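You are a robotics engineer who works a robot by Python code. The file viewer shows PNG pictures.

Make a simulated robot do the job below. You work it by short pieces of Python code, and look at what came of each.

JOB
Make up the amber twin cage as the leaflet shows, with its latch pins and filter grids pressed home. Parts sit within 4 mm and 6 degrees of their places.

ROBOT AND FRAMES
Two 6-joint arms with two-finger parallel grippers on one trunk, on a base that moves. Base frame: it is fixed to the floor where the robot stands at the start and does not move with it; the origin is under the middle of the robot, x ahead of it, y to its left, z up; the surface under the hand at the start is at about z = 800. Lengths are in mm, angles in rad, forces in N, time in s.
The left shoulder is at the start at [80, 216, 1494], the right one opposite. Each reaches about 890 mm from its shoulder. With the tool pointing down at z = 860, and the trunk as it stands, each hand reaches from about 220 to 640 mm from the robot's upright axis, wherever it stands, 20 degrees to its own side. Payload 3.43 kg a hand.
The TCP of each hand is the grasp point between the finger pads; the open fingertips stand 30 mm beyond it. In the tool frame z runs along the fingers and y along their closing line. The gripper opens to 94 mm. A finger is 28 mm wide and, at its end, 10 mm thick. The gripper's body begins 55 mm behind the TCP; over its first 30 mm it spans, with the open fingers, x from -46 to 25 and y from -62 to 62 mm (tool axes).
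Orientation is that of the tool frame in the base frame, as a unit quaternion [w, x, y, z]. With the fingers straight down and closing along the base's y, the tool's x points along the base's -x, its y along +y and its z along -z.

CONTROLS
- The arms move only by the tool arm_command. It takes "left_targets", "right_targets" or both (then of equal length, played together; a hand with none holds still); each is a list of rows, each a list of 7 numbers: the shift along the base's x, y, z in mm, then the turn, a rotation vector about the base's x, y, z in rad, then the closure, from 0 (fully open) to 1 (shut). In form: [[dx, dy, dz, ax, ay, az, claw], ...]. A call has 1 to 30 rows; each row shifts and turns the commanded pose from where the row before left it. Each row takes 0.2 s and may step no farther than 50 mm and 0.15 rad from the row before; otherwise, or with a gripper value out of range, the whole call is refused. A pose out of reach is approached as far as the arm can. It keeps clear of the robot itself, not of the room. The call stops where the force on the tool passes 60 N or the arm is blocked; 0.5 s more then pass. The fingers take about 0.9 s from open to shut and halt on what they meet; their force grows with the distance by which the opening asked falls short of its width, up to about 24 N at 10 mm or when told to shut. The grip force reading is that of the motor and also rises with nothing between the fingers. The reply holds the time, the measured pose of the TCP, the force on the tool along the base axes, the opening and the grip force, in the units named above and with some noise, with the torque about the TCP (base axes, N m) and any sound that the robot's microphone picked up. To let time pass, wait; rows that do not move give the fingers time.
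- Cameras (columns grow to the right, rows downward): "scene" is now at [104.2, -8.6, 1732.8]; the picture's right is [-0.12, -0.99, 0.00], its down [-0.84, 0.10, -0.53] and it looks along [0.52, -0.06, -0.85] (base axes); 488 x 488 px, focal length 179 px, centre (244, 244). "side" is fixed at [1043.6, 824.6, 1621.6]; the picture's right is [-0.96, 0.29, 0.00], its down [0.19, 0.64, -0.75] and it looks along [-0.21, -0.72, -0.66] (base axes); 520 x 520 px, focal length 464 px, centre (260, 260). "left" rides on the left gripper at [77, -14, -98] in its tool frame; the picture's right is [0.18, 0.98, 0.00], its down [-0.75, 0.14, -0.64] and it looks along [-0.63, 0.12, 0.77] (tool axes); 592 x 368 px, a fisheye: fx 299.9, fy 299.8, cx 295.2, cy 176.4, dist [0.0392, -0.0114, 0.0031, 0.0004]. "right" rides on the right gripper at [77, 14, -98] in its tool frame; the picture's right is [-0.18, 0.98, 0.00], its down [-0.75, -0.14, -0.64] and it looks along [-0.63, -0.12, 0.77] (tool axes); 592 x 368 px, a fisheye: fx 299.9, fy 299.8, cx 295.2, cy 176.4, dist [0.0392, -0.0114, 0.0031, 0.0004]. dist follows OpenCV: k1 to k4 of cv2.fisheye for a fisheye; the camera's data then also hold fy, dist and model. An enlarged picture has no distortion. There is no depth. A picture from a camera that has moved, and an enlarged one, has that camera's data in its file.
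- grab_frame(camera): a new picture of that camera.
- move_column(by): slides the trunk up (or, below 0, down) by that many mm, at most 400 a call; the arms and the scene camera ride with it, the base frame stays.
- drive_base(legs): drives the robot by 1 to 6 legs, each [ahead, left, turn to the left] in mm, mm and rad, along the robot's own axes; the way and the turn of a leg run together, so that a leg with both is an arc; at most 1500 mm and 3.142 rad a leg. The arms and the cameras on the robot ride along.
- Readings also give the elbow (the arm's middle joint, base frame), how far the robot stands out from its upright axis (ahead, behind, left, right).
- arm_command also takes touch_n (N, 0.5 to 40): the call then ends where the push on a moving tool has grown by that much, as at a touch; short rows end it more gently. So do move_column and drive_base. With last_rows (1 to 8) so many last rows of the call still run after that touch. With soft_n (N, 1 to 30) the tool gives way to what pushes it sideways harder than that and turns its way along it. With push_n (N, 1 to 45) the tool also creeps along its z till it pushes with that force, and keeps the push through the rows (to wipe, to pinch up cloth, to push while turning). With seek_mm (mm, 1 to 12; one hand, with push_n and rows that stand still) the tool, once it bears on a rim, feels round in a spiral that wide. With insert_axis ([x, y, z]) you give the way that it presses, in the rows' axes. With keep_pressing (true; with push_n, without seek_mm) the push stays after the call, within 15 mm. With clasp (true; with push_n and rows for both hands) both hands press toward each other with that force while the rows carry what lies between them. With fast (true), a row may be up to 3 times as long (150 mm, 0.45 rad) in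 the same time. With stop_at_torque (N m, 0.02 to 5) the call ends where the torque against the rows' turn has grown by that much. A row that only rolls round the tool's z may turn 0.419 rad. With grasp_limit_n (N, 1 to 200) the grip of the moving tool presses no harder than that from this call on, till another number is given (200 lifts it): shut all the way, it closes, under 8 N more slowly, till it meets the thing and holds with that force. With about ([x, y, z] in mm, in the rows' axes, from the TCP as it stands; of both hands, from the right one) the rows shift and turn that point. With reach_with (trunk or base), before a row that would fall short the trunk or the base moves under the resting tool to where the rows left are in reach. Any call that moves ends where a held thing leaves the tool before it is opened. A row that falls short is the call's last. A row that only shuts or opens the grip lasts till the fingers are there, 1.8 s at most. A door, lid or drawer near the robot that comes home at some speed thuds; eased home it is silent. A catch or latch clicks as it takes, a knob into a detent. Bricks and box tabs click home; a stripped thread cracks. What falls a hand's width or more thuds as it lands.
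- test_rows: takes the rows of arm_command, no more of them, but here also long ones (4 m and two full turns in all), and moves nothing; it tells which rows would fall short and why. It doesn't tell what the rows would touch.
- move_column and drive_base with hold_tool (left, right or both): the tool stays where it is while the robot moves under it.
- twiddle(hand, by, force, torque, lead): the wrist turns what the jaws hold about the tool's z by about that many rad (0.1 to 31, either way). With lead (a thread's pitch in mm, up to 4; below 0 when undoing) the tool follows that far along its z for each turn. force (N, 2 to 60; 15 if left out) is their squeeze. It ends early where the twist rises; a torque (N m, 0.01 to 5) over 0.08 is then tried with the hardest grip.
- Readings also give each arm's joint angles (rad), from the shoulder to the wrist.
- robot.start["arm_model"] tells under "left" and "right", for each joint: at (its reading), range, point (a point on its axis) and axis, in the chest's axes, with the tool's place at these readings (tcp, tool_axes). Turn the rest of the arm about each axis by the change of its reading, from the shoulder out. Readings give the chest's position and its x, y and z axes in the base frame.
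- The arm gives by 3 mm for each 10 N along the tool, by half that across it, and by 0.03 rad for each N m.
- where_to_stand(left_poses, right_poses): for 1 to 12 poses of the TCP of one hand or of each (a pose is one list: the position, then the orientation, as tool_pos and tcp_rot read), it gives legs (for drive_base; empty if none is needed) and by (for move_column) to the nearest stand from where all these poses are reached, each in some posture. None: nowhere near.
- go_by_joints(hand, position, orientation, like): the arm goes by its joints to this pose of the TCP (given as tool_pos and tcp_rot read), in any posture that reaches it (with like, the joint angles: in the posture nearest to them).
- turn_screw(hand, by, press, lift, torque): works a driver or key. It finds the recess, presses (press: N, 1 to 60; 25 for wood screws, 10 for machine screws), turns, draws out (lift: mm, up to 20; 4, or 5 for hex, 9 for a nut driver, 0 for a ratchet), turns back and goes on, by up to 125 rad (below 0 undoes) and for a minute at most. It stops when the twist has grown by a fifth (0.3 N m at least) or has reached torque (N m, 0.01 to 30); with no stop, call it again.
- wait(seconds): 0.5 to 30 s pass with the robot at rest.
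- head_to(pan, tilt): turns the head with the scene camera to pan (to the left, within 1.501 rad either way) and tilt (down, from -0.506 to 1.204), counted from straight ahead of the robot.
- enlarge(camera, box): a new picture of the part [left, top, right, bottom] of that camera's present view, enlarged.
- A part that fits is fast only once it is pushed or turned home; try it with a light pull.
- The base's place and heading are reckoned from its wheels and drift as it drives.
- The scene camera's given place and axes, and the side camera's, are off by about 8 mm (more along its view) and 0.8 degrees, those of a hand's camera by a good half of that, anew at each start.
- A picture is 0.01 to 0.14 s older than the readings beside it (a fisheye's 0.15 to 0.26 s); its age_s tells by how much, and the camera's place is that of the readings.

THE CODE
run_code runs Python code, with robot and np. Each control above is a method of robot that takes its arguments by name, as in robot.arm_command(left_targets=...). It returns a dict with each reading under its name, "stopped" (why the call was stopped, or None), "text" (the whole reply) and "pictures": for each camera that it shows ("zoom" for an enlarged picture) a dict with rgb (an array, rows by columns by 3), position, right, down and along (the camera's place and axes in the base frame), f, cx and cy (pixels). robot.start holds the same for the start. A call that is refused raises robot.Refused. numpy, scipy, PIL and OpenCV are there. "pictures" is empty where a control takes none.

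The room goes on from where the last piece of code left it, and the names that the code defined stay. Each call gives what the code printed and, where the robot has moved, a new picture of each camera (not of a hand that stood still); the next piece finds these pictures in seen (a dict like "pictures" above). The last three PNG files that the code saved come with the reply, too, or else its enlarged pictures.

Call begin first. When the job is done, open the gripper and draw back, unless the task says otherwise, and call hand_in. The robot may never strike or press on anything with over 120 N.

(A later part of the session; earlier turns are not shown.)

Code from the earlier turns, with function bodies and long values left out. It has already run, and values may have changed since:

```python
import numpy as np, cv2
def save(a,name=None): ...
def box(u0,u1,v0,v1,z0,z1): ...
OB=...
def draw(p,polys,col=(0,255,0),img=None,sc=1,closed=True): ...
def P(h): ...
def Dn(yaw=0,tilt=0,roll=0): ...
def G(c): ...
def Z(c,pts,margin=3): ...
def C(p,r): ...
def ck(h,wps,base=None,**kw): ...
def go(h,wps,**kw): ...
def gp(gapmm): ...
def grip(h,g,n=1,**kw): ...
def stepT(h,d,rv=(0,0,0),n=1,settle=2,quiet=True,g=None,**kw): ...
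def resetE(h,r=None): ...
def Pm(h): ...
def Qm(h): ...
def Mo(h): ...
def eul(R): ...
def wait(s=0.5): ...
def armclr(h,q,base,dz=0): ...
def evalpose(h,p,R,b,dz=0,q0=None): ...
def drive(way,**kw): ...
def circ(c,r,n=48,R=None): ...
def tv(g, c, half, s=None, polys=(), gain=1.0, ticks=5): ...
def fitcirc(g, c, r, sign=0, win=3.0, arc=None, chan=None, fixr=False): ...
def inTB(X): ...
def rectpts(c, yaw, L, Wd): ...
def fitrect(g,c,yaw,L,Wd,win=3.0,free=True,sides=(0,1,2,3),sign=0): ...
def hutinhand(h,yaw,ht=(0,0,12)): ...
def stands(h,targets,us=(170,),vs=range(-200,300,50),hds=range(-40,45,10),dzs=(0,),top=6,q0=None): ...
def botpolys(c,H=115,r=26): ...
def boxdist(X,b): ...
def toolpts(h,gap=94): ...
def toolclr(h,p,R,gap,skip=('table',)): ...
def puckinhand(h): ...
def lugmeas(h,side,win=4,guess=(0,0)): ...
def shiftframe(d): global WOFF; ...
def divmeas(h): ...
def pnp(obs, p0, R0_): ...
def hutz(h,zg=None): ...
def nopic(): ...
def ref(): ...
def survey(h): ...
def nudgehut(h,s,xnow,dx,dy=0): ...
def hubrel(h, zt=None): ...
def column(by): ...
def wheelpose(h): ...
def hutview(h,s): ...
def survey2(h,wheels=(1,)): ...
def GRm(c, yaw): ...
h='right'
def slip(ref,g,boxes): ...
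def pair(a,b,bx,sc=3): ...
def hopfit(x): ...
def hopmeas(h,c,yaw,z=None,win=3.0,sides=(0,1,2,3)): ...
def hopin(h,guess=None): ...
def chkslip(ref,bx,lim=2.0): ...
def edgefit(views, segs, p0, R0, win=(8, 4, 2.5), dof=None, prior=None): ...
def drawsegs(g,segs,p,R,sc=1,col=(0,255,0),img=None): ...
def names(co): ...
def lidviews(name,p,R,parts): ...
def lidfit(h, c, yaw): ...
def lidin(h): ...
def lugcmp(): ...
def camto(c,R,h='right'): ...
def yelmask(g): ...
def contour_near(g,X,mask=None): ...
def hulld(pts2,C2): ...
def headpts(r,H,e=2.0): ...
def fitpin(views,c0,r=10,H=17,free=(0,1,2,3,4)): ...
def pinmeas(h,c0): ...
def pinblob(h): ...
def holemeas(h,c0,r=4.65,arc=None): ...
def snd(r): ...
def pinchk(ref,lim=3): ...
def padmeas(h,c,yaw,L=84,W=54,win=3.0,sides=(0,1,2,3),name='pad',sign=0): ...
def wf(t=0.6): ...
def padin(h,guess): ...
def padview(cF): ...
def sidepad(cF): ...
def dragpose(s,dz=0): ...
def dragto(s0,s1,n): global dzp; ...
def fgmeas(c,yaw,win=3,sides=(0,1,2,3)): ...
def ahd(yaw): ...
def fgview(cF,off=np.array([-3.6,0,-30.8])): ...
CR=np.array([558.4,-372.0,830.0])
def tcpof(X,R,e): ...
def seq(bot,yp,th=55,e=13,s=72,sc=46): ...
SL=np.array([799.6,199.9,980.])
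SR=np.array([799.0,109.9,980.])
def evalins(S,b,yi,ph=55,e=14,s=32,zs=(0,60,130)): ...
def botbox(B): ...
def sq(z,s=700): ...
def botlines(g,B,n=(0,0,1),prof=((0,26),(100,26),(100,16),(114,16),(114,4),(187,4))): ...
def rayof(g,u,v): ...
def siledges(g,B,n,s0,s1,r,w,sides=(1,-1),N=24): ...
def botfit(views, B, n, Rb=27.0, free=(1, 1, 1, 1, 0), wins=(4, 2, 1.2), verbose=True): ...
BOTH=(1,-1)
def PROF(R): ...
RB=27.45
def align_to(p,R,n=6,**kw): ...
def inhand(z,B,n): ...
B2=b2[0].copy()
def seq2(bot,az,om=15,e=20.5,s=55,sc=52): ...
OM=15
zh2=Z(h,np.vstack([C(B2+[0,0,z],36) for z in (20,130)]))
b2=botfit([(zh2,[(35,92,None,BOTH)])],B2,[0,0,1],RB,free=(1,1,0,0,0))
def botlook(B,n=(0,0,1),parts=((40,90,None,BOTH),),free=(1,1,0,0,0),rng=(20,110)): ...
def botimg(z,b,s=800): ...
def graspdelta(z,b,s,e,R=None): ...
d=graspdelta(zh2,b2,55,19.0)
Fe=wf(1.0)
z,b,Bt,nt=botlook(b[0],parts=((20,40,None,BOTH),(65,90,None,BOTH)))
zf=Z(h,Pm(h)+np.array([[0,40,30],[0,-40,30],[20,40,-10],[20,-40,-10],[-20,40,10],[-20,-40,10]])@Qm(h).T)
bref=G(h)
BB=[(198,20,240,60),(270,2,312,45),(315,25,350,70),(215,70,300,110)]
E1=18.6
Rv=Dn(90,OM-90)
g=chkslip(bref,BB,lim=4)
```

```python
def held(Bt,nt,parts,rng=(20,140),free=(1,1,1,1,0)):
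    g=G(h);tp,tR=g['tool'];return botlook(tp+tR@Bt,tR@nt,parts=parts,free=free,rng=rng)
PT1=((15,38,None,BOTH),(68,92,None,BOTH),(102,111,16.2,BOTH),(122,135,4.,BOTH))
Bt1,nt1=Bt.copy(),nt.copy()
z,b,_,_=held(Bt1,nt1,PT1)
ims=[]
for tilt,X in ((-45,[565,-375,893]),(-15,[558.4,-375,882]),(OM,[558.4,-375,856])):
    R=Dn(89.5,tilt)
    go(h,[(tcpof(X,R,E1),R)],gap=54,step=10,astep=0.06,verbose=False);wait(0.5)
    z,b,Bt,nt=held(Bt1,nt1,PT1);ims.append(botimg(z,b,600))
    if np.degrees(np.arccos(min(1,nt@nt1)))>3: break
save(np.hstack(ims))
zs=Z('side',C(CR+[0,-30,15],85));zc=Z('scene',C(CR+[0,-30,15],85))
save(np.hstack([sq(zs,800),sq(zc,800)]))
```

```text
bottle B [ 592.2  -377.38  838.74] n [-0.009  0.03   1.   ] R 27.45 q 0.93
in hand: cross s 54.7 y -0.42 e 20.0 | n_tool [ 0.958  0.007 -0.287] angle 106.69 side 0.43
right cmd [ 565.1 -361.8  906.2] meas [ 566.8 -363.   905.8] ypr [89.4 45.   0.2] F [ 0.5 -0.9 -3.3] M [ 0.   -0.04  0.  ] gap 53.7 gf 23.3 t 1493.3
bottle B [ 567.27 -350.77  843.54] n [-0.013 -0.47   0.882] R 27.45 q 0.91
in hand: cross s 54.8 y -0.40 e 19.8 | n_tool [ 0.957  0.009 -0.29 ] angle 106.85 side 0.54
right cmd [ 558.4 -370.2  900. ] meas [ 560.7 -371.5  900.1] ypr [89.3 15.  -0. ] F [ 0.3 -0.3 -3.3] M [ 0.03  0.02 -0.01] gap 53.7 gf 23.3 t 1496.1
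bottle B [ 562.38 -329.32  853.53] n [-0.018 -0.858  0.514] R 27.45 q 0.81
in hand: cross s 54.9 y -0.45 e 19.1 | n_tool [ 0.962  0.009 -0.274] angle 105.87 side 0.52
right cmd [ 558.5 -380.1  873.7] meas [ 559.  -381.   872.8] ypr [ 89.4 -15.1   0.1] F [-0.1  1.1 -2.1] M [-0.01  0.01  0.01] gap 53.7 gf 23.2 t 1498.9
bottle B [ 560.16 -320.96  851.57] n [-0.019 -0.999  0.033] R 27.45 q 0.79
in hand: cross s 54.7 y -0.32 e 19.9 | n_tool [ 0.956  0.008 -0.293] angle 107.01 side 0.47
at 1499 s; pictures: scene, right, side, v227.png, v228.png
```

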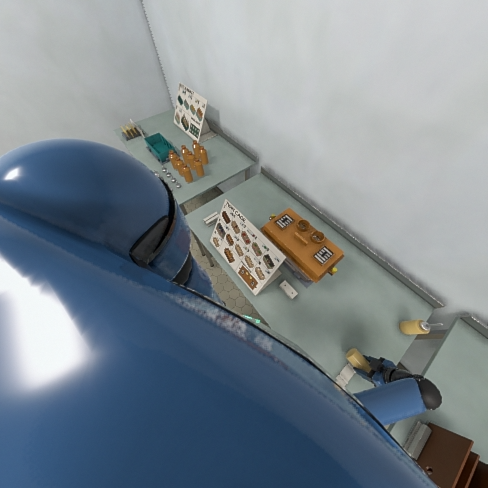

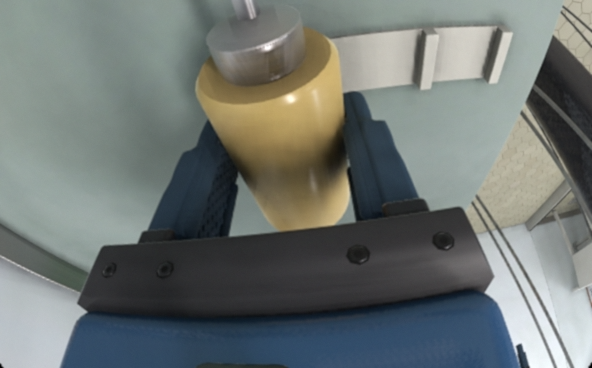

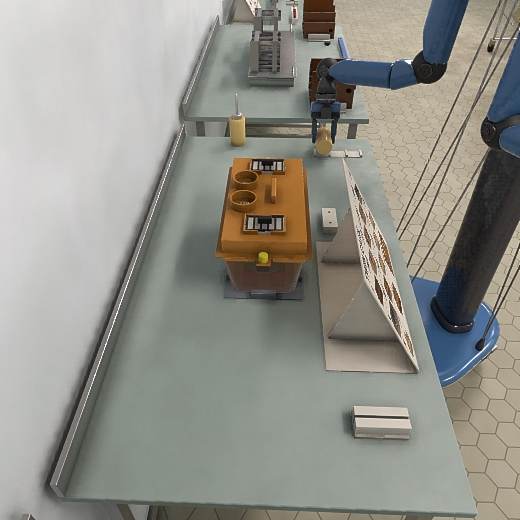

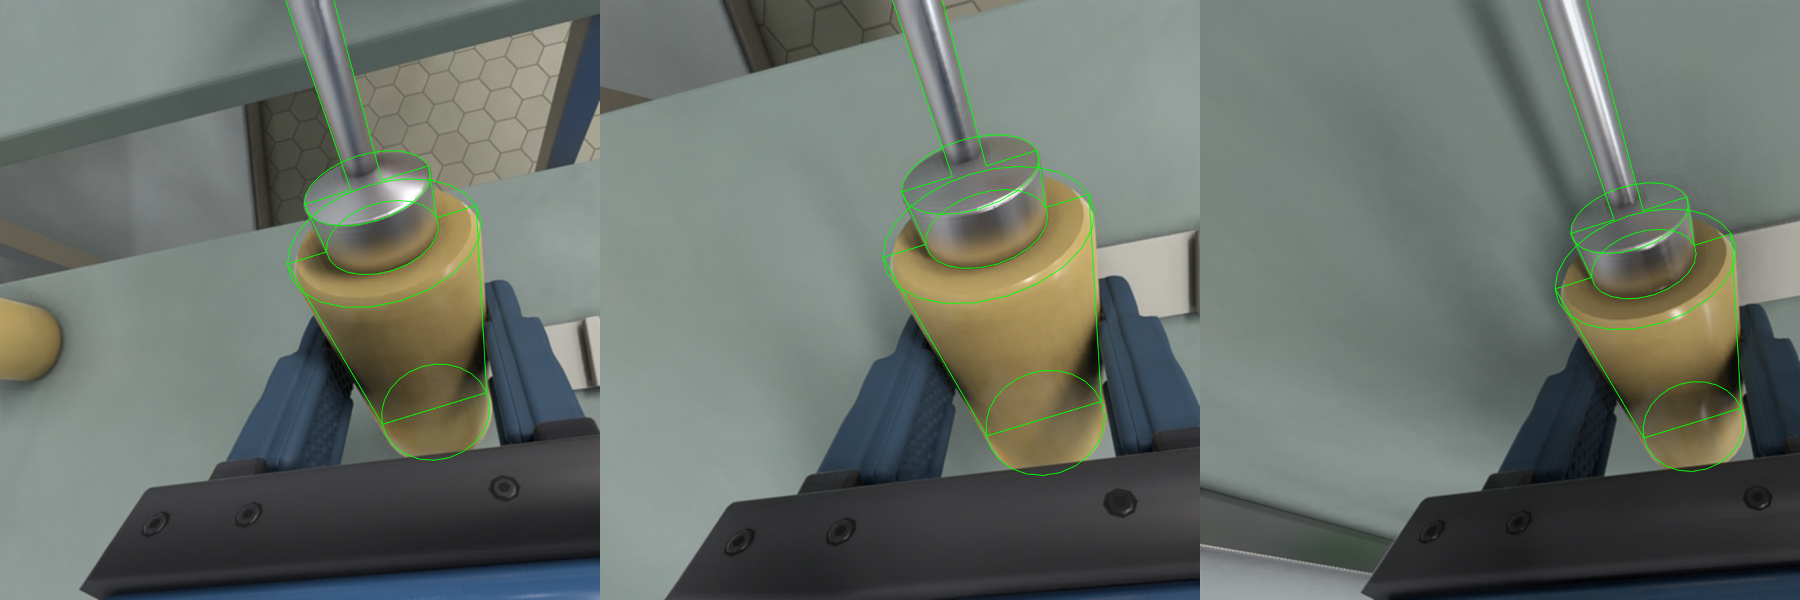

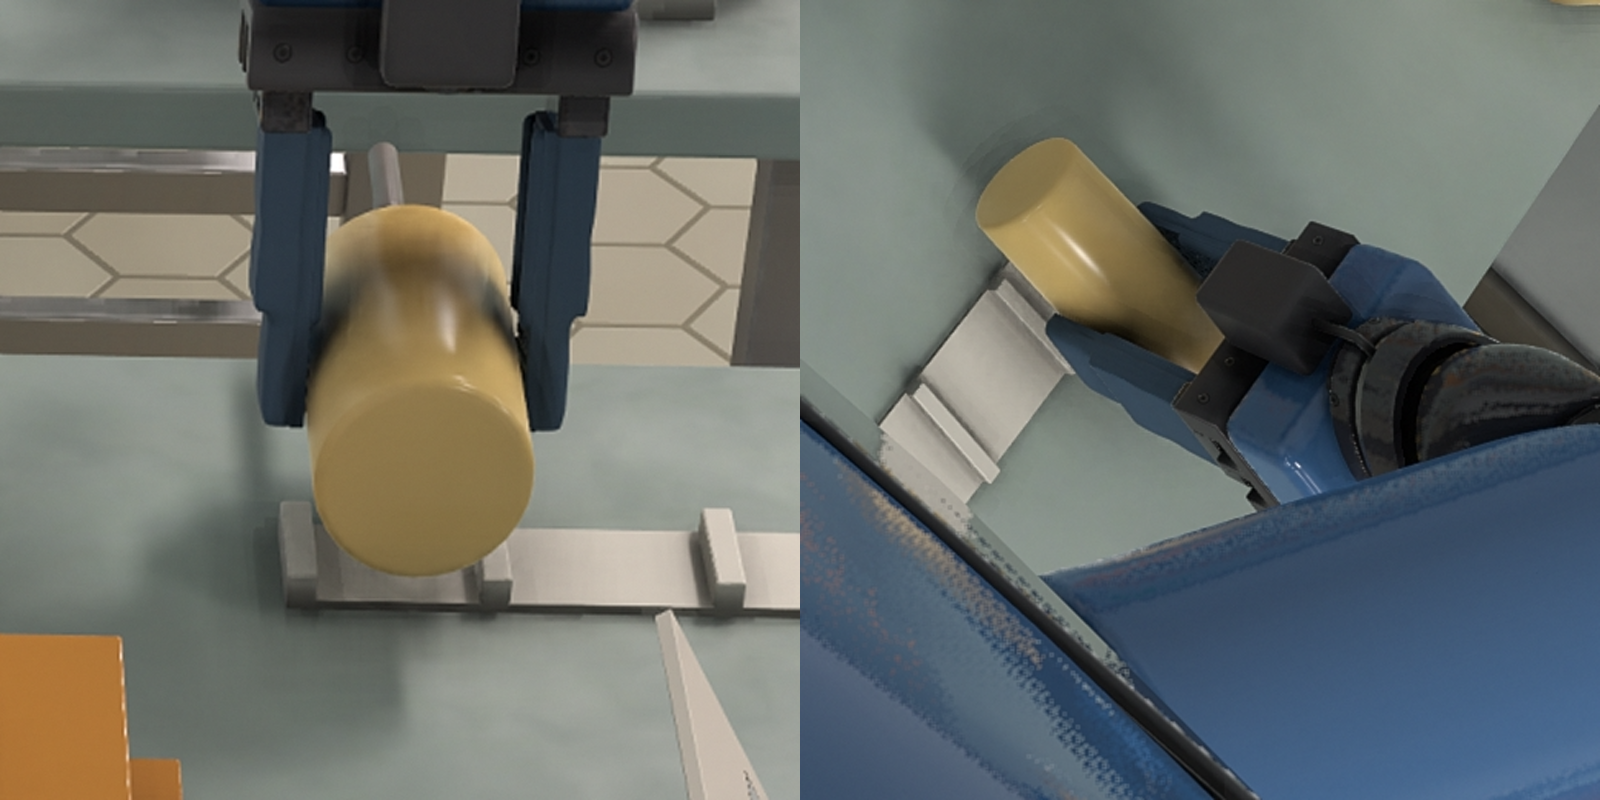

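```python
stepT(h,[0,0,-14],n=4);wait(0.5)
def ribs(): return [rectpts([u_,-372,811],-0.5,8,40) for u_ in (583,533.6)]
def cradleview(Bt,nt):
    zs=Z('side',C(CR+[0,0,0],50));tp,tR=Pm(h),Qm(h);B=tp+tR@Bt;n=tR@nt
    print('bottle',B.round(1),(B+55*n).round(1),n.round(3))
    im=draw(zs,botlines(zs,B,n,prof=PROF(RB))[:2]+ribs(),sc=1.6)
    return im
save(cradleview(Bt1,nt1))
```

```text
bottle [ 559.1 -320.   842.6] [ 558.5 -375.   842.4] [-0.011 -1.    -0.004]
at 1501 s; pictures: scene, right, side, v229.png
```

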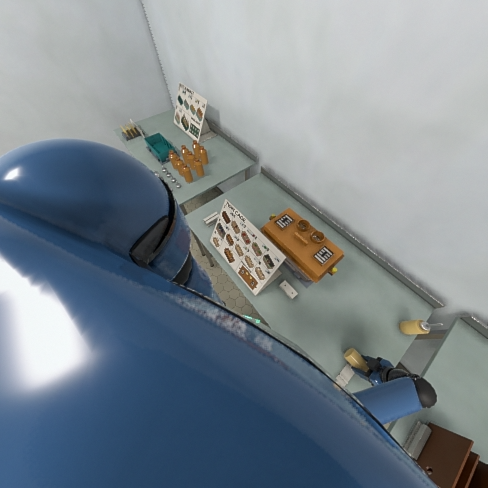

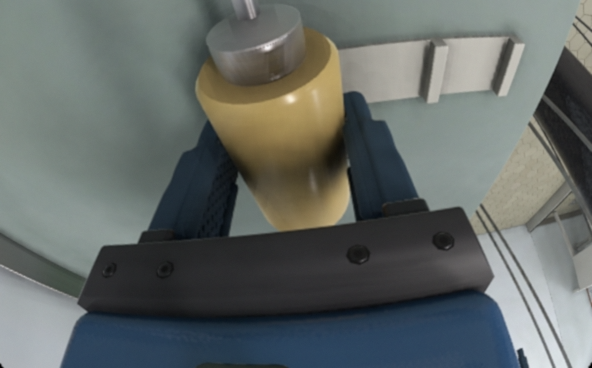

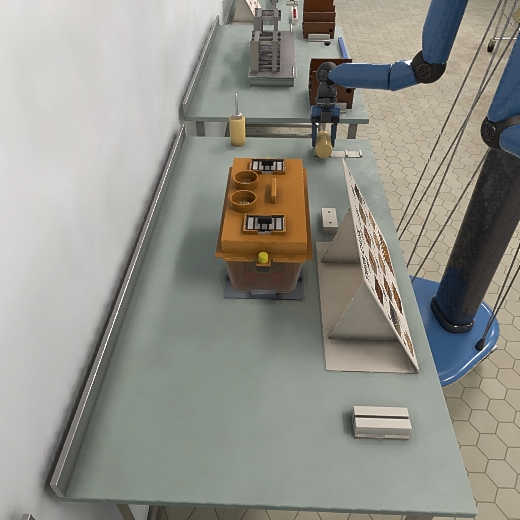

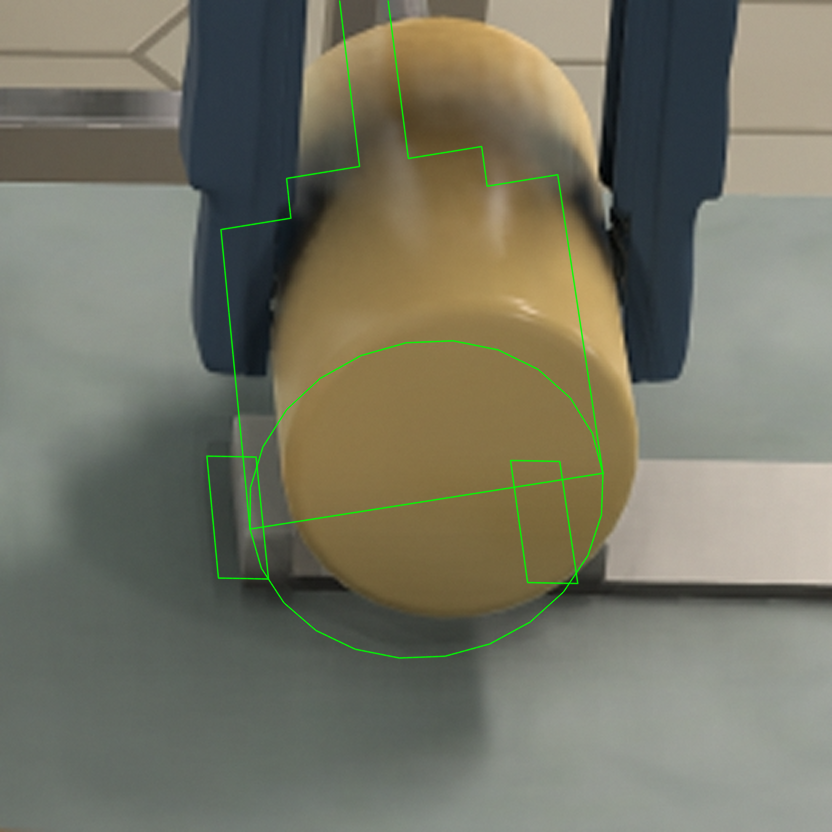

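```python
stepT(h,[1.2,0,-6],n=3)
Fh=wf(1.0);print(Fh)
for i in range(10):
    stepT(h,[0,0,-1.0],n=1);dF=wf(0.6)-Fh;print(dF.round(1),Pm(h).round(1),Mo(h).round(2))
    if dF[2]>2.2: break
im0=cradleview(Bt1,nt1)
if dF[2]>2.2:
    grip(h,gp(53),2);grip(h,gp(58),2);grip(h,gp(78),2);wait(1.0)
save(np.hstack([im0,cradleview(Bt1,nt1)]))
```

```text
[ 0.055  0.76  -1.6  ]
[-0.7 -0.7 -0.9] [ 560.9 -380.6  853. ] [0.01 0.01 0.  ]
[-0.6 -1.  -0.8] [ 561.5 -380.5  850.6] [-0.03  0.01  0.  ]
[ 0.6 -1.2 -1.9] [ 559.7 -380.   850.9] [ 0.01 -0.01 -0.01]
[-0.8 -1.2  0. ] [ 560.  -380.7  849.6] [-0.    0.04 -0.01]
[-0.6 -1.1  2.2] [ 559.9 -380.6  849.5] [-0.09  0.04  0.04]
[-1.1 -0.7  4.5] [ 559.9 -380.5  849.5] [-0.06  0.03 -0.02]
bottle [ 560.6 -320.7  831.8] [ 560.  -375.7  831.6] [-0.011 -1.    -0.003]
right cmd [ 559.9 -380.3  847.6] meas [ 560.  -380.5  849.7] ypr [ 89.4 -15.1   0.2] F [ 0.7  0.5 -1.9] M [ 0.01  0.03 -0.01] gap 54.5 gf 3.4 t 1512.1
right cmd [ 559.9 -380.3  847.6] meas [ 560.2 -380.5  849.5] ypr [ 89.4 -15.1   0.2] F [0.6 0.5 0.5] M [ 0.02  0.01 -0.02] gap 58.5 gf 0.0 t 1513.0
right cmd [ 559.9 -380.3  847.6] meas [ 560.2 -380.5  849.2] ypr [ 89.4 -15.1   0.2] F [-0.6 -0.2  0.4] M [-0.01  0.01  0.  ] gap 78.4 gf 0.1 t 1514.0
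bottle [ 561.  -320.6  831.6] [ 560.4 -375.6  831.3] [-0.011 -1.    -0.005]
at 1515 s; pictures: scene, right, side, v230.png
```

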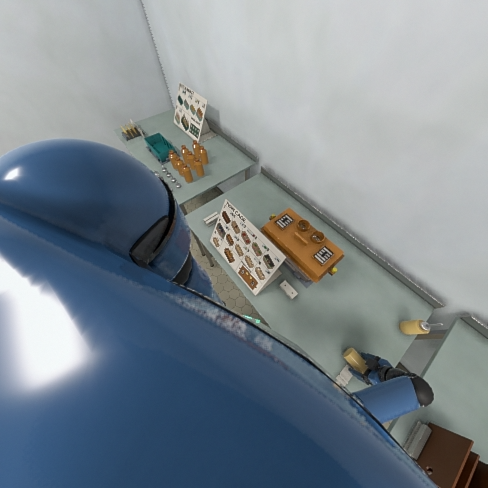

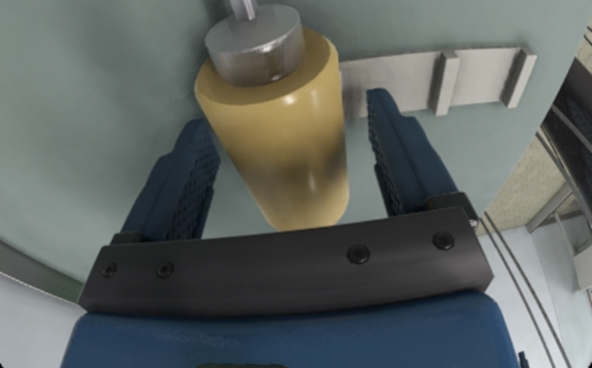

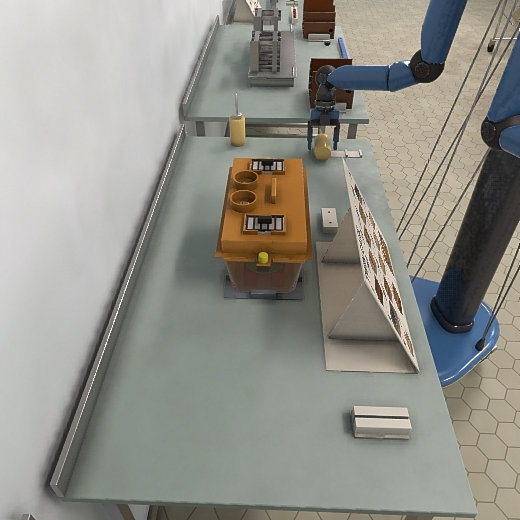

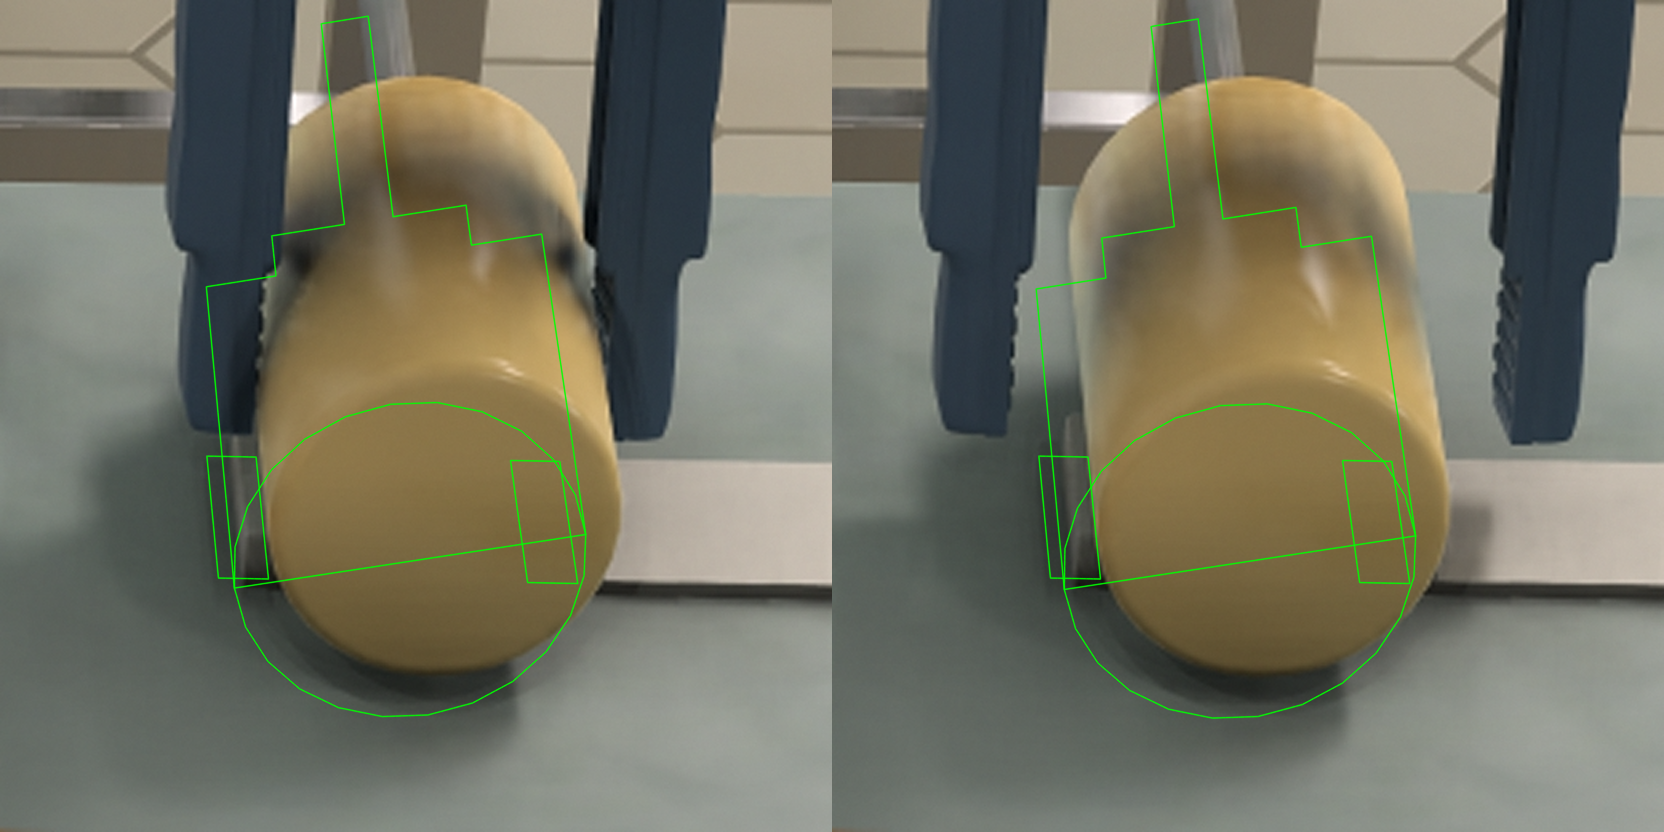

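```python
BL=np.array([561,-320.6,831.5]);nL=np.array([-0.011,-1,0.])
OB['lying']=box(532,590,-512,-318,801,860)
resetE(h)
stepT(h,-Qm(h)[:,2]*70,n=5)
OM2=18;E2=19.5;S2=42
for yi in (-95,-105,-115):
    Ri=Dn(yi,OM2-90)
    print(yi)
    ck(h,[([600,-340,935],Dn(0,0)),([620,-300,950],Dn(-90,0)),([680,-230,1030],Dn(yi,-40)),([760,-60,1130],Ri),(tcpof(SL+[0,0,100-S2+125],Ri,E2),Ri),(tcpof(SL+[0,0,100-S2],Ri,E2),Ri),(tcpof(SR+[0,0,100-S2+125],Ri,E2),Ri),(tcpof(SR+[0,0,100-S2],Ri,E2),Ri)],gap=70)
```

```text
-95
[ 600. -340.  935.] err 0.0 mar 0.29 [ 0.36 -0.06  0.    1.75  0.   -1.69 -0.18] clr (25, 'lying', 'finger')
[ 620. -300.  950.] err 0.0 mar 0.27 [ 0.23 -0.02  0.    1.76  0.   -1.73  1.51] clr (46, 'lying', 'finger')
[ 680. -230. 1030.] err 0.0 mar 0.17 [ 0.38  0.14  0.    1.67  0.72 -1.82  1.63] clr (78, 'lying', 'finger')
[ 760.  -60. 1130.] err 0.0 mar 0.21 [ 0.12  0.33  0.    1.42  1.24 -1.5   1.79] clr (111, 'pinR', 'finger')
[ 798.  181. 1169.] err 0.0 mar 0.57 [-0.31  0.67  0.    0.98  1.16 -1.06  1.86] clr (106, 'fgR', 'finger')
[ 798.  181. 1044.] err 11.6 mar 0.18 [-0.31  0.87  0.    0.22  1.53 -0.91  1.19] clr (21, 'sockR', 'body')
[ 797.   91. 1169.] err 0.0 mar 0.48 [-0.16  0.54  0.    1.21  1.16 -1.24  1.89] clr (39, 'sockR', 'body')
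[ 797.   91. 1044.] err 0.0 mar 0.62 [-0.16  0.63  0.    0.66  1.36 -1.09  1.41] clr (8, 'fgR', 'body')
-105
[ 600. -340.  935.] err 0.0 mar 0.29 [ 0.36 -0.06  0.    1.75  0.   -1.69 -0.18] clr (25, 'lying', 'finger')
[ 620. -300.  950.] err 0.0 mar 0.27 [ 0.23 -0.02  0.    1.76  0.   -1.73  1.51] clr (46, 'lying', 'finger')
[ 680. -230. 1030.] err 0.0 mar 0.23 [ 0.38  0.08  0.    1.74  0.71 -1.73  1.77] clr (78, 'lying', 'finger')
[ 760.  -60. 1130.] err 0.0 mar 0.32 [ 0.1   0.23  0.    1.56  1.18 -1.33  1.89] clr (108, 'lid', 'finger')
[ 795.  182. 1169.] err 0.0 mar 0.73 [-0.35  0.57  0.    1.17  1.02 -0.91  2.06] clr (105, 'fgR', 'finger')
[ 795.  182. 1044.] err 0.0 mar 0.53 [-0.35  0.68  0.    0.57  1.46 -0.74  1.43] clr (14, 'sockR', 'body')
[ 794.   92. 1169.] err 0.0 mar 0.80 [-0.2   0.44  0.    1.37  1.05 -1.08  2.05] clr (39, 'sockR', 'body')
[ 794.   92. 1044.] err 0.0 mar 0.89 [-0.2   0.48  0.    0.92  1.31 -0.92  1.59] clr (8, 'fgR', 'body')
-115
[ 600. -340.  935.] err 0.0 mar 0.29 [ 0.36 -0.06  0.    1.75  0.   -1.69 -0.18] clr (25, 'lying', 'finger')
[ 620. -300.  950.] err 0.0 mar 0.27 [ 0.23 -0.02  0.    1.76  0.   -1.73  1.51] clr (46, 'lying', 'finger')
[ 680. -230. 1030.] err 0.0 mar 0.25 [ 0.37  0.01  0.    1.82  0.68 -1.62  1.92] clr (74, 'lying', 'finger')
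[ 760.  -60. 1130.] err 0.0 mar 0.43 [ 0.07  0.15  0.    1.67  1.09 -1.16  2.01] clr (106, 'lid', 'finger')
[ 792.  183. 1169.] err 0.0 mar 0.70 [-0.4   0.49  0.    1.29  0.81 -0.76  2.3 ] clr (104, 'fgR', 'finger')
[ 792.  183. 1044.] err 0.0 mar 0.77 [-0.4   0.55  0.    0.8   1.33 -0.54  1.66] clr (13, 'lidh', 'body')
[ 791.   93. 1169.] err 0.0 mar 0.76 [-0.25  0.36  0.    1.5   0.89 -0.93  2.24] clr (38, 'lidh', 'body')
[ 791.   93. 1044.] err 0.0 mar 0.86 [-0.25  0.37  0.    1.09  1.22 -0.72  1.76] clr (8, 'fgR', 'body')
at 1517 s; pictures: scene, right, side
```

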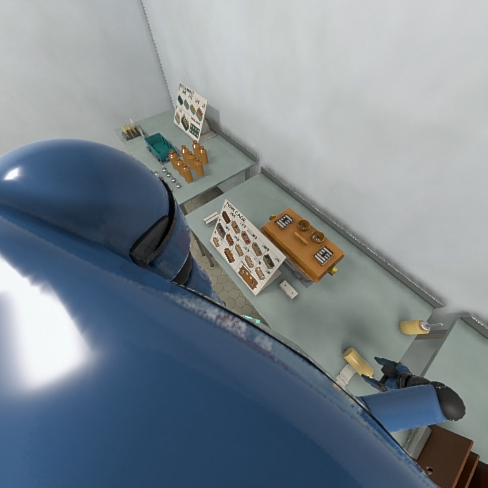

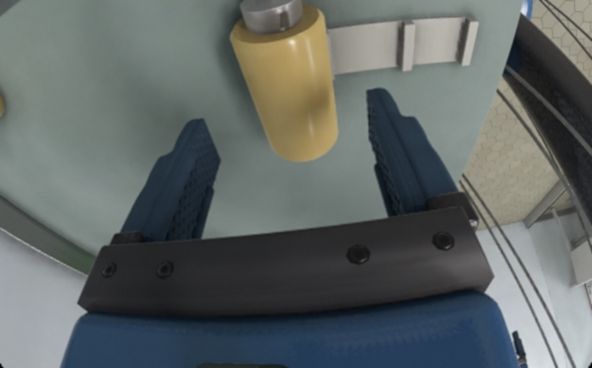

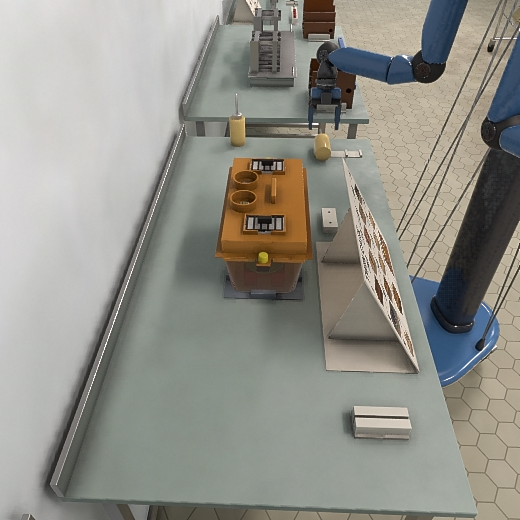

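```python
S2=36;YI=-110;Ri=Dn(YI,OM2-90)
grip(h,gp(66),1)
go(h,[([590,-350,940],Dn(45,5)),([620,-300,950],Dn(-90,0)),([680,-230,1030],Dn(YI,-40)),([760,-60,1130],Ri),(tcpof(SL+[0,0,100-S2+70],Ri,E2),Ri),(tcpof(SL+[0,0,100-S2+25],Ri,E2),Ri)],gap=66)
wait(0.5)
zk=Z(h,C(SL+[0,0,15],42))
save(np.hstack([sq(zk,800),tv(zk,SL+[0,0,22],40,s=10)]))
```

```text
right cmd [ 560.6 -398.2  915.7] meas [ 561.1 -397.8  914.3] ypr [ 89.4 -15.    0.2] F [ 1.4 -0.1 -0.5] M [0.01 0.01 0.02] gap 66.4 gf 0.0 t 1517.1
[ 590. -350.  940.] err 0.0 mar 0.29 [ 0.44 -0.11  0.    1.81  0.08 -1.66 -1.04] clr (28, 'lying', 'finger')
[ 620. -300.  950.] err 0.0 mar 0.27 [ 0.23 -0.02  0.    1.76  0.   -1.73  1.51] clr (50, 'lying', 'finger')
[ 680. -230. 1030.] err 0.0 mar 0.24 [ 0.38  0.05  0.    1.78  0.69 -1.67  1.85] clr (74, 'lying', 'finger')
[ 760.  -60. 1130.] err 0.0 mar 0.37 [ 0.09  0.19  0.    1.62  1.14 -1.25  1.95] clr (107, 'lid', 'finger')
[ 793.  182. 1120.] err 0.0 mar 0.83 [-0.38  0.53  0.    1.08  1.05 -0.75  1.99] clr (88, 'fgR', 'body')
[ 793.  182. 1075.] err 0.0 mar 0.86 [-0.38  0.55  0.    0.89  1.22 -0.68  1.77] clr (44, 'lidh', 'body')
right cmd [ 794.2  182.8 1074. ] meas [ 796.1  183.4 1071.9] ypr [-110.    71.8   -0.4] F [-0.2 -0.1  0.5] M [-0.03  0.01  0.02] gap 66.4 gf 0.1 t 1527.6
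at 1528 s; pictures: scene, right, side, v231.png
```

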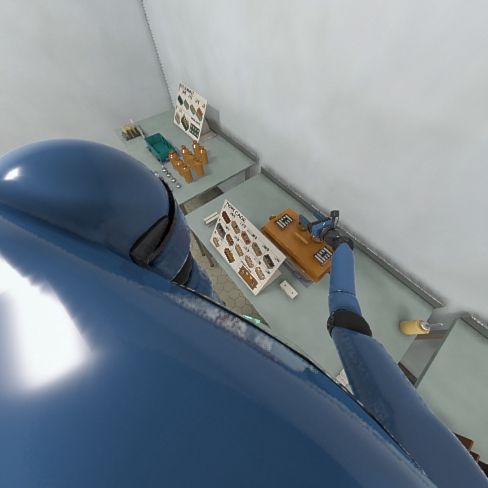

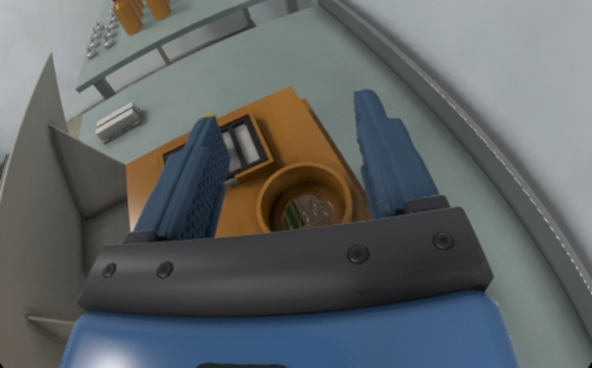

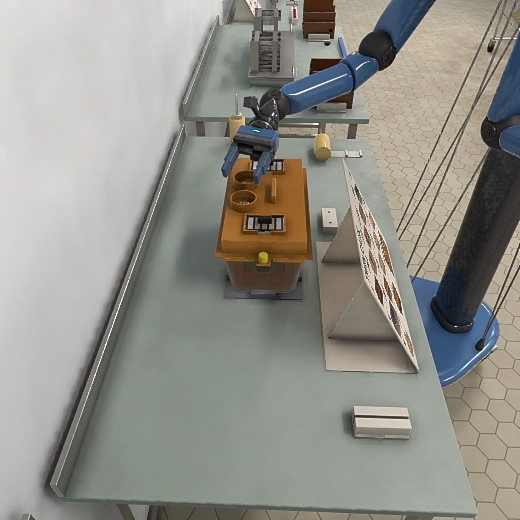

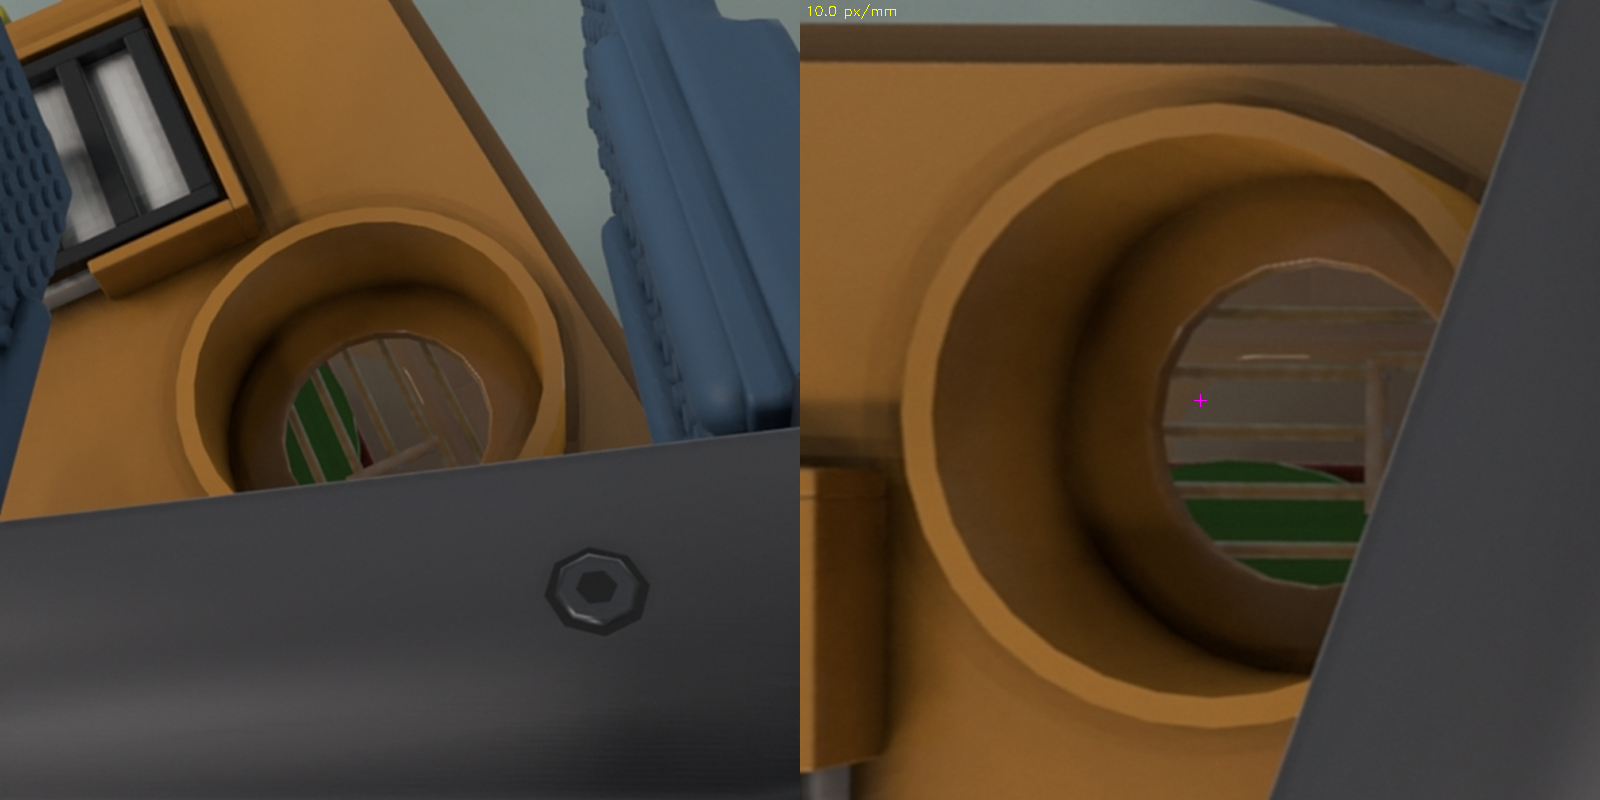

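```python
def sockmeas(S,zr=1002,arc=(-20,170)):
    z=Z(h,C(S+[0,0,15],42))
    o=fitcirc(z,[S[0],S[1],zr],31.2,win=3,arc=arc);i=fitcirc(z,o[0],o[1]-3.0,win=1.2,arc=arc)
    print('outer',o[0].round(2),'%.2f q %.2f'%o[1:],'inner',i[0].round(2),'%.2f q %.2f'%i[1:],'tool',z['tool'][0].round(2),eul(z['tool'][1]).round(2))
    return z,o,i
REFS={}
for k,dz in enumerate((0,-17,45,-25)):
    if dz: stepT(h,[0,0,dz],n=5)
    wait(0.5)
    z,o,i=sockmeas(SL+[-1.5,-1.2,0],arc=(-35,195) if dz<=0 else (20,140))
    zw=Z(h,np.vstack([rectpts([790,260,985],0,110,120)]))
    REFS[k]=(z,o,i,zw,G(h));print('cmd',P(h).round(2))
zs=Z('side',C(SL+[0,0,25],50));zc=Z('scene',C(SL+[0,0,25],60))
so=fitcirc(zs,[SL[0]-4,SL[1]-7,1002],31.4,win=6);so=fitcirc(zs,so[0],31.4,win=1.5);print(so)
save(np.hstack([sq({'rgb':draw(zs,[circ(so[0],so[1])],sc=1.5)},620),sq(zc,620),sq(zw,620)]))
```

```text
outer [ 797.85  198.49 1002.  ] 31.21 q 1.00 inner [ 797.85  198.54 1002.  ] 28.15 q 1.00 tool [ 795.81  183.11 1072.22] [-110.     71.82   -0.4 ]
cmd [ 794.22  182.79 1073.98]
outer [ 798.86  196.96 1002.  ] 30.71 q 0.56 inner [ 798.5   196.72 1002.  ] 27.53 q 0.74 tool [ 796.    184.25 1057.48] [-109.85   71.8    -0.25]
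cmd [ 794.63  183.12 1057.13]
outer [ 795.51  196.1  1002.  ] 31.95 q 0.63 inner [ 795.77  199.8  1002.  ] 26.27 q 0.82 tool [ 794.07  181.59 1101.69] [-109.76   71.82   -0.19]
cmd [ 794.45  182.72 1102.07]
outer [ 798.74  199.2  1002.  ] 31.13 q 1.00 inner [ 798.74  199.26 1002.  ] 28.06 q 1.00 tool [ 794.63  182.8  1076.57] [-109.98   71.86   -0.43]
cmd [ 794.44  182.66 1077.1 ]
(array([ 795.888,  193.51 , 1002.   ]), np.float64(31.801874022018453), 0.9555555555555556)
at 1535 s; pictures: scene, right, side, v232.png
```

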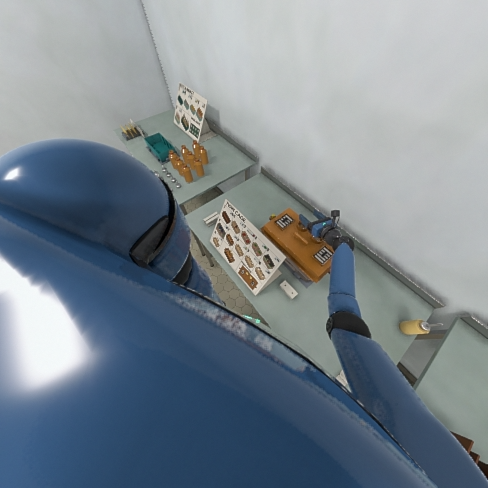

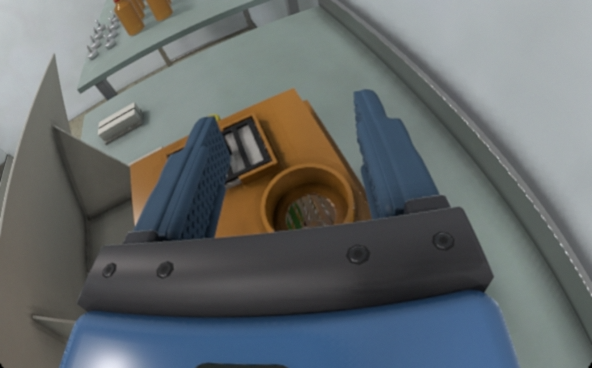

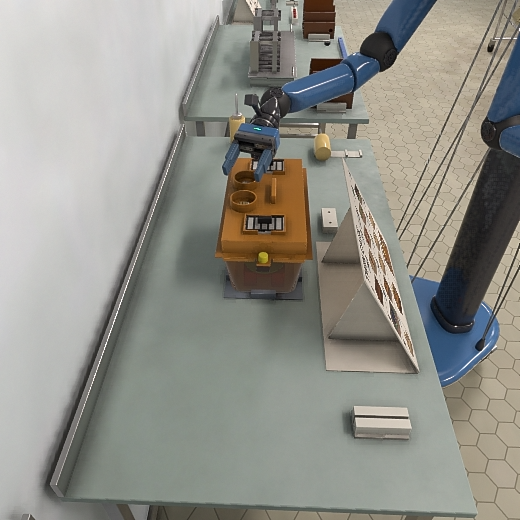

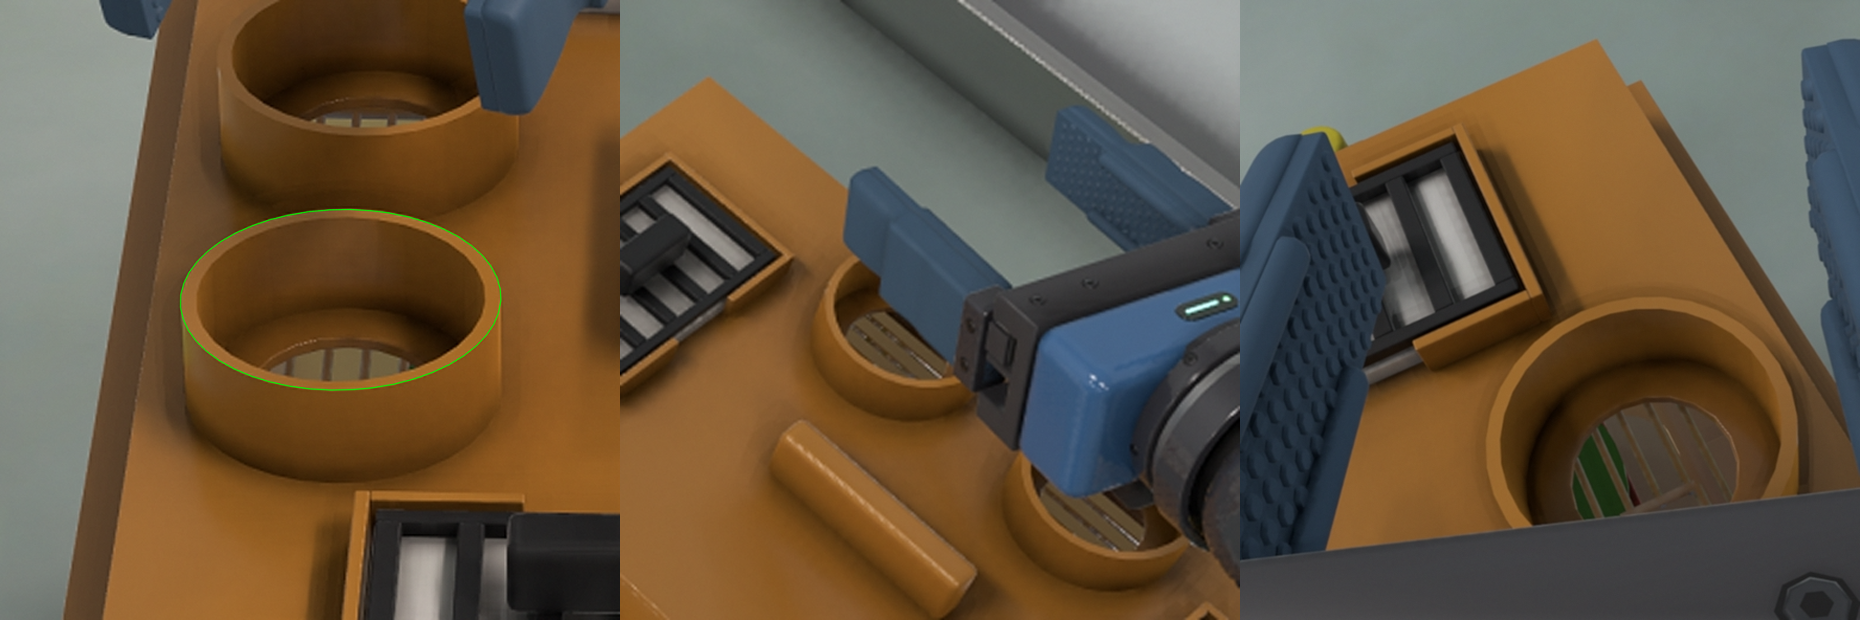

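```python
SLm=np.array([798.7,199.5,980.])
grip(h,gp(74),1)
Rg=Dn(-90.6,OM2);pg=tcpof(BL+nL*S2,Rg,E2)
go(h,[(tcpof(SL+[0,0,140],Ri,E2),Ri),([760,-60,1130],Ri),([680,-230,1030],Dn(YI,-40)),([600,-310,950],Dn(-90,0)),(pg-Rg[:,2]*50,Rg)],gap=74,mind=10)
wait(0.5)
z,b,Bt,nt=botlook(BL,nL,parts=((8,92,None,BOTH),(125,170,4.,BOTH)),free=(1,1,1,1,0),rng=(0,150))
save(botimg(z,b,900))
```

```text
right cmd [ 794.4  182.7 1077.1] meas [ 794.7  182.7 1076.9] ypr [-110.    71.8   -0.4] F [ 0.2 -0.  -0.2] M [-0.01  0.01 -0.01] gap 74.3 gf 0.0 t 1535.2
[ 793.  182. 1126.] err 0.0 mar 0.97 [-0.37  0.52  0.    1.11  1.04 -0.76  2.01] clr (71, 'lidh', 'body')
[ 760.  -60. 1130.] err 0.0 mar 0.76 [ 0.09  0.19  0.    1.62  1.14 -1.25  1.95] clr (92, 'fgR', 'body')
[ 680. -230. 1030.] err 0.0 mar 0.33 [ 0.38  0.04  0.    1.78  0.69 -1.67  1.84] clr (107, 'lid', 'finger')
[ 600. -310.  950.] err 0.0 mar 0.24 [ 0.27 -0.08  0.    1.81  0.   -1.73  1.47] clr (60, 'lying', 'finger')
[ 561. -335.  898.] err 0.0 mar 0.34 [ 0.15 -0.18  0.    1.71 -0.31 -1.55  1.61] clr (9, 'lying', 'finger')
NOT RUN
Traceback (most recent call last):
  File "code298", line 4, in <module>
    go(h,[(tcpof(SL+[0,0,140],Ri,E2),Ri),([760,-60,1130],Ri),([680,-230,1030],Dn(YI,-40)),([600,-310,950],Dn(-90,0)),(pg-Rg[:,2]*50,Rg)],gap=74,mind=10)
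    ~~^^^^^^^^^^^^^^^^^^^^^^^^^^^^^^^^^^^^^^^^^^^^^^^^^^^^^^^^^^^^^^^^^^^^^^^^^^^^^^^^^^^^^^^^^^^^^^^^^^^^^^^^^^^^^^^^^^^^^^^^^^^^^^^^^^^^^^^^^^^^^^^^^^
  File "code35", line 4, in go
    if not path(h,W_(wps),**kw): raise Halt('go')
                                 ^^^^^^^^^^^^^^^^
Halt: go
at 1535 s; pictures: scene, right, side
```

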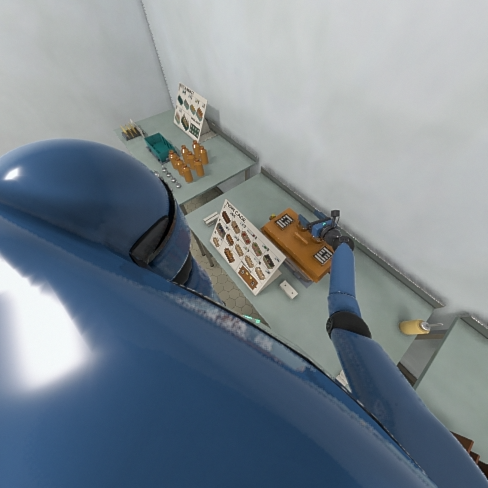

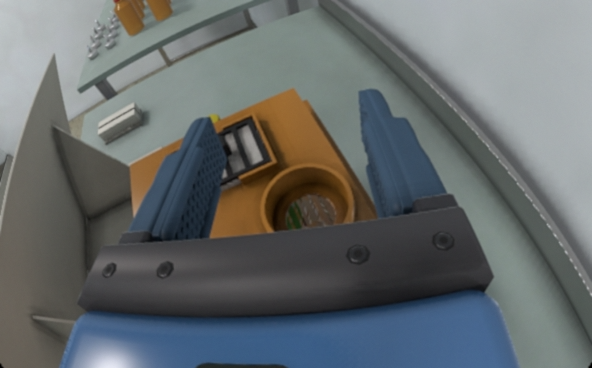

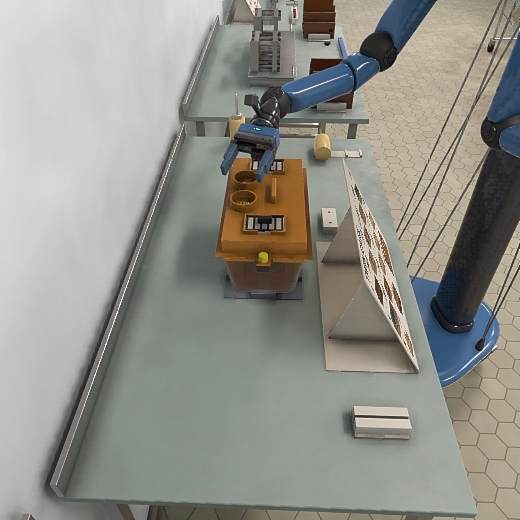

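```python
go(h,[(tcpof(SL+[0,0,140],Ri,E2),Ri),([760,-60,1130],Ri),([680,-230,1030],Dn(YI,-40)),([600,-310,950],Dn(-90,0)),(pg-Rg[:,2]*65,Rg)],gap=74,mind=12)
wait(0.5)
z,b,Bt,nt=botlook(BL,nL,parts=((8,92,None,BOTH),(125,170,4.,BOTH)),free=(1,1,1,1,0),rng=(0,150))
save(botimg(z,b,900))
```

```text
[ 793.  182. 1126.] err 0.0 mar 0.97 [-0.37  0.52  0.    1.11  1.04 -0.76  2.01] clr (71, 'lidh', 'body')
[ 760.  -60. 1130.] err 0.0 mar 0.76 [ 0.09  0.19  0.    1.62  1.14 -1.25  1.95] clr (92, 'fgR', 'body')
[ 680. -230. 1030.] err 0.0 mar 0.33 [ 0.38  0.04  0.    1.78  0.69 -1.67  1.84] clr (107, 'lid', 'finger')
[ 600. -310.  950.] err 0.0 mar 0.24 [ 0.27 -0.08  0.    1.81  0.   -1.73  1.47] clr (60, 'lying', 'finger')
[ 561. -330.  912.] err 0.0 mar 0.32 [ 0.14 -0.18  0.    1.76 -0.31 -1.59  1.61] clr (21, 'lying', 'finger')
right cmd [ 560.4 -330.4  911.9] meas [ 559.1 -330.   912.2] ypr [-90.5 -17.8  -0.1] F [0.4 0.4 0.8] M [-0.01  0.03 -0.01] gap 74.3 gf 0.2 t 1540.5
bottle B [ 562.08 -320.61  830.86] n [-0.012 -1.     0.002] R 27.45 q 0.91
in hand: cross s 34.9 y 2.66 e 85.6 | n_tool [-0.953 -0.003  0.304] angle -72.32 side -0.15
at 1541 s; pictures: scene, right, side, v233.png
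```

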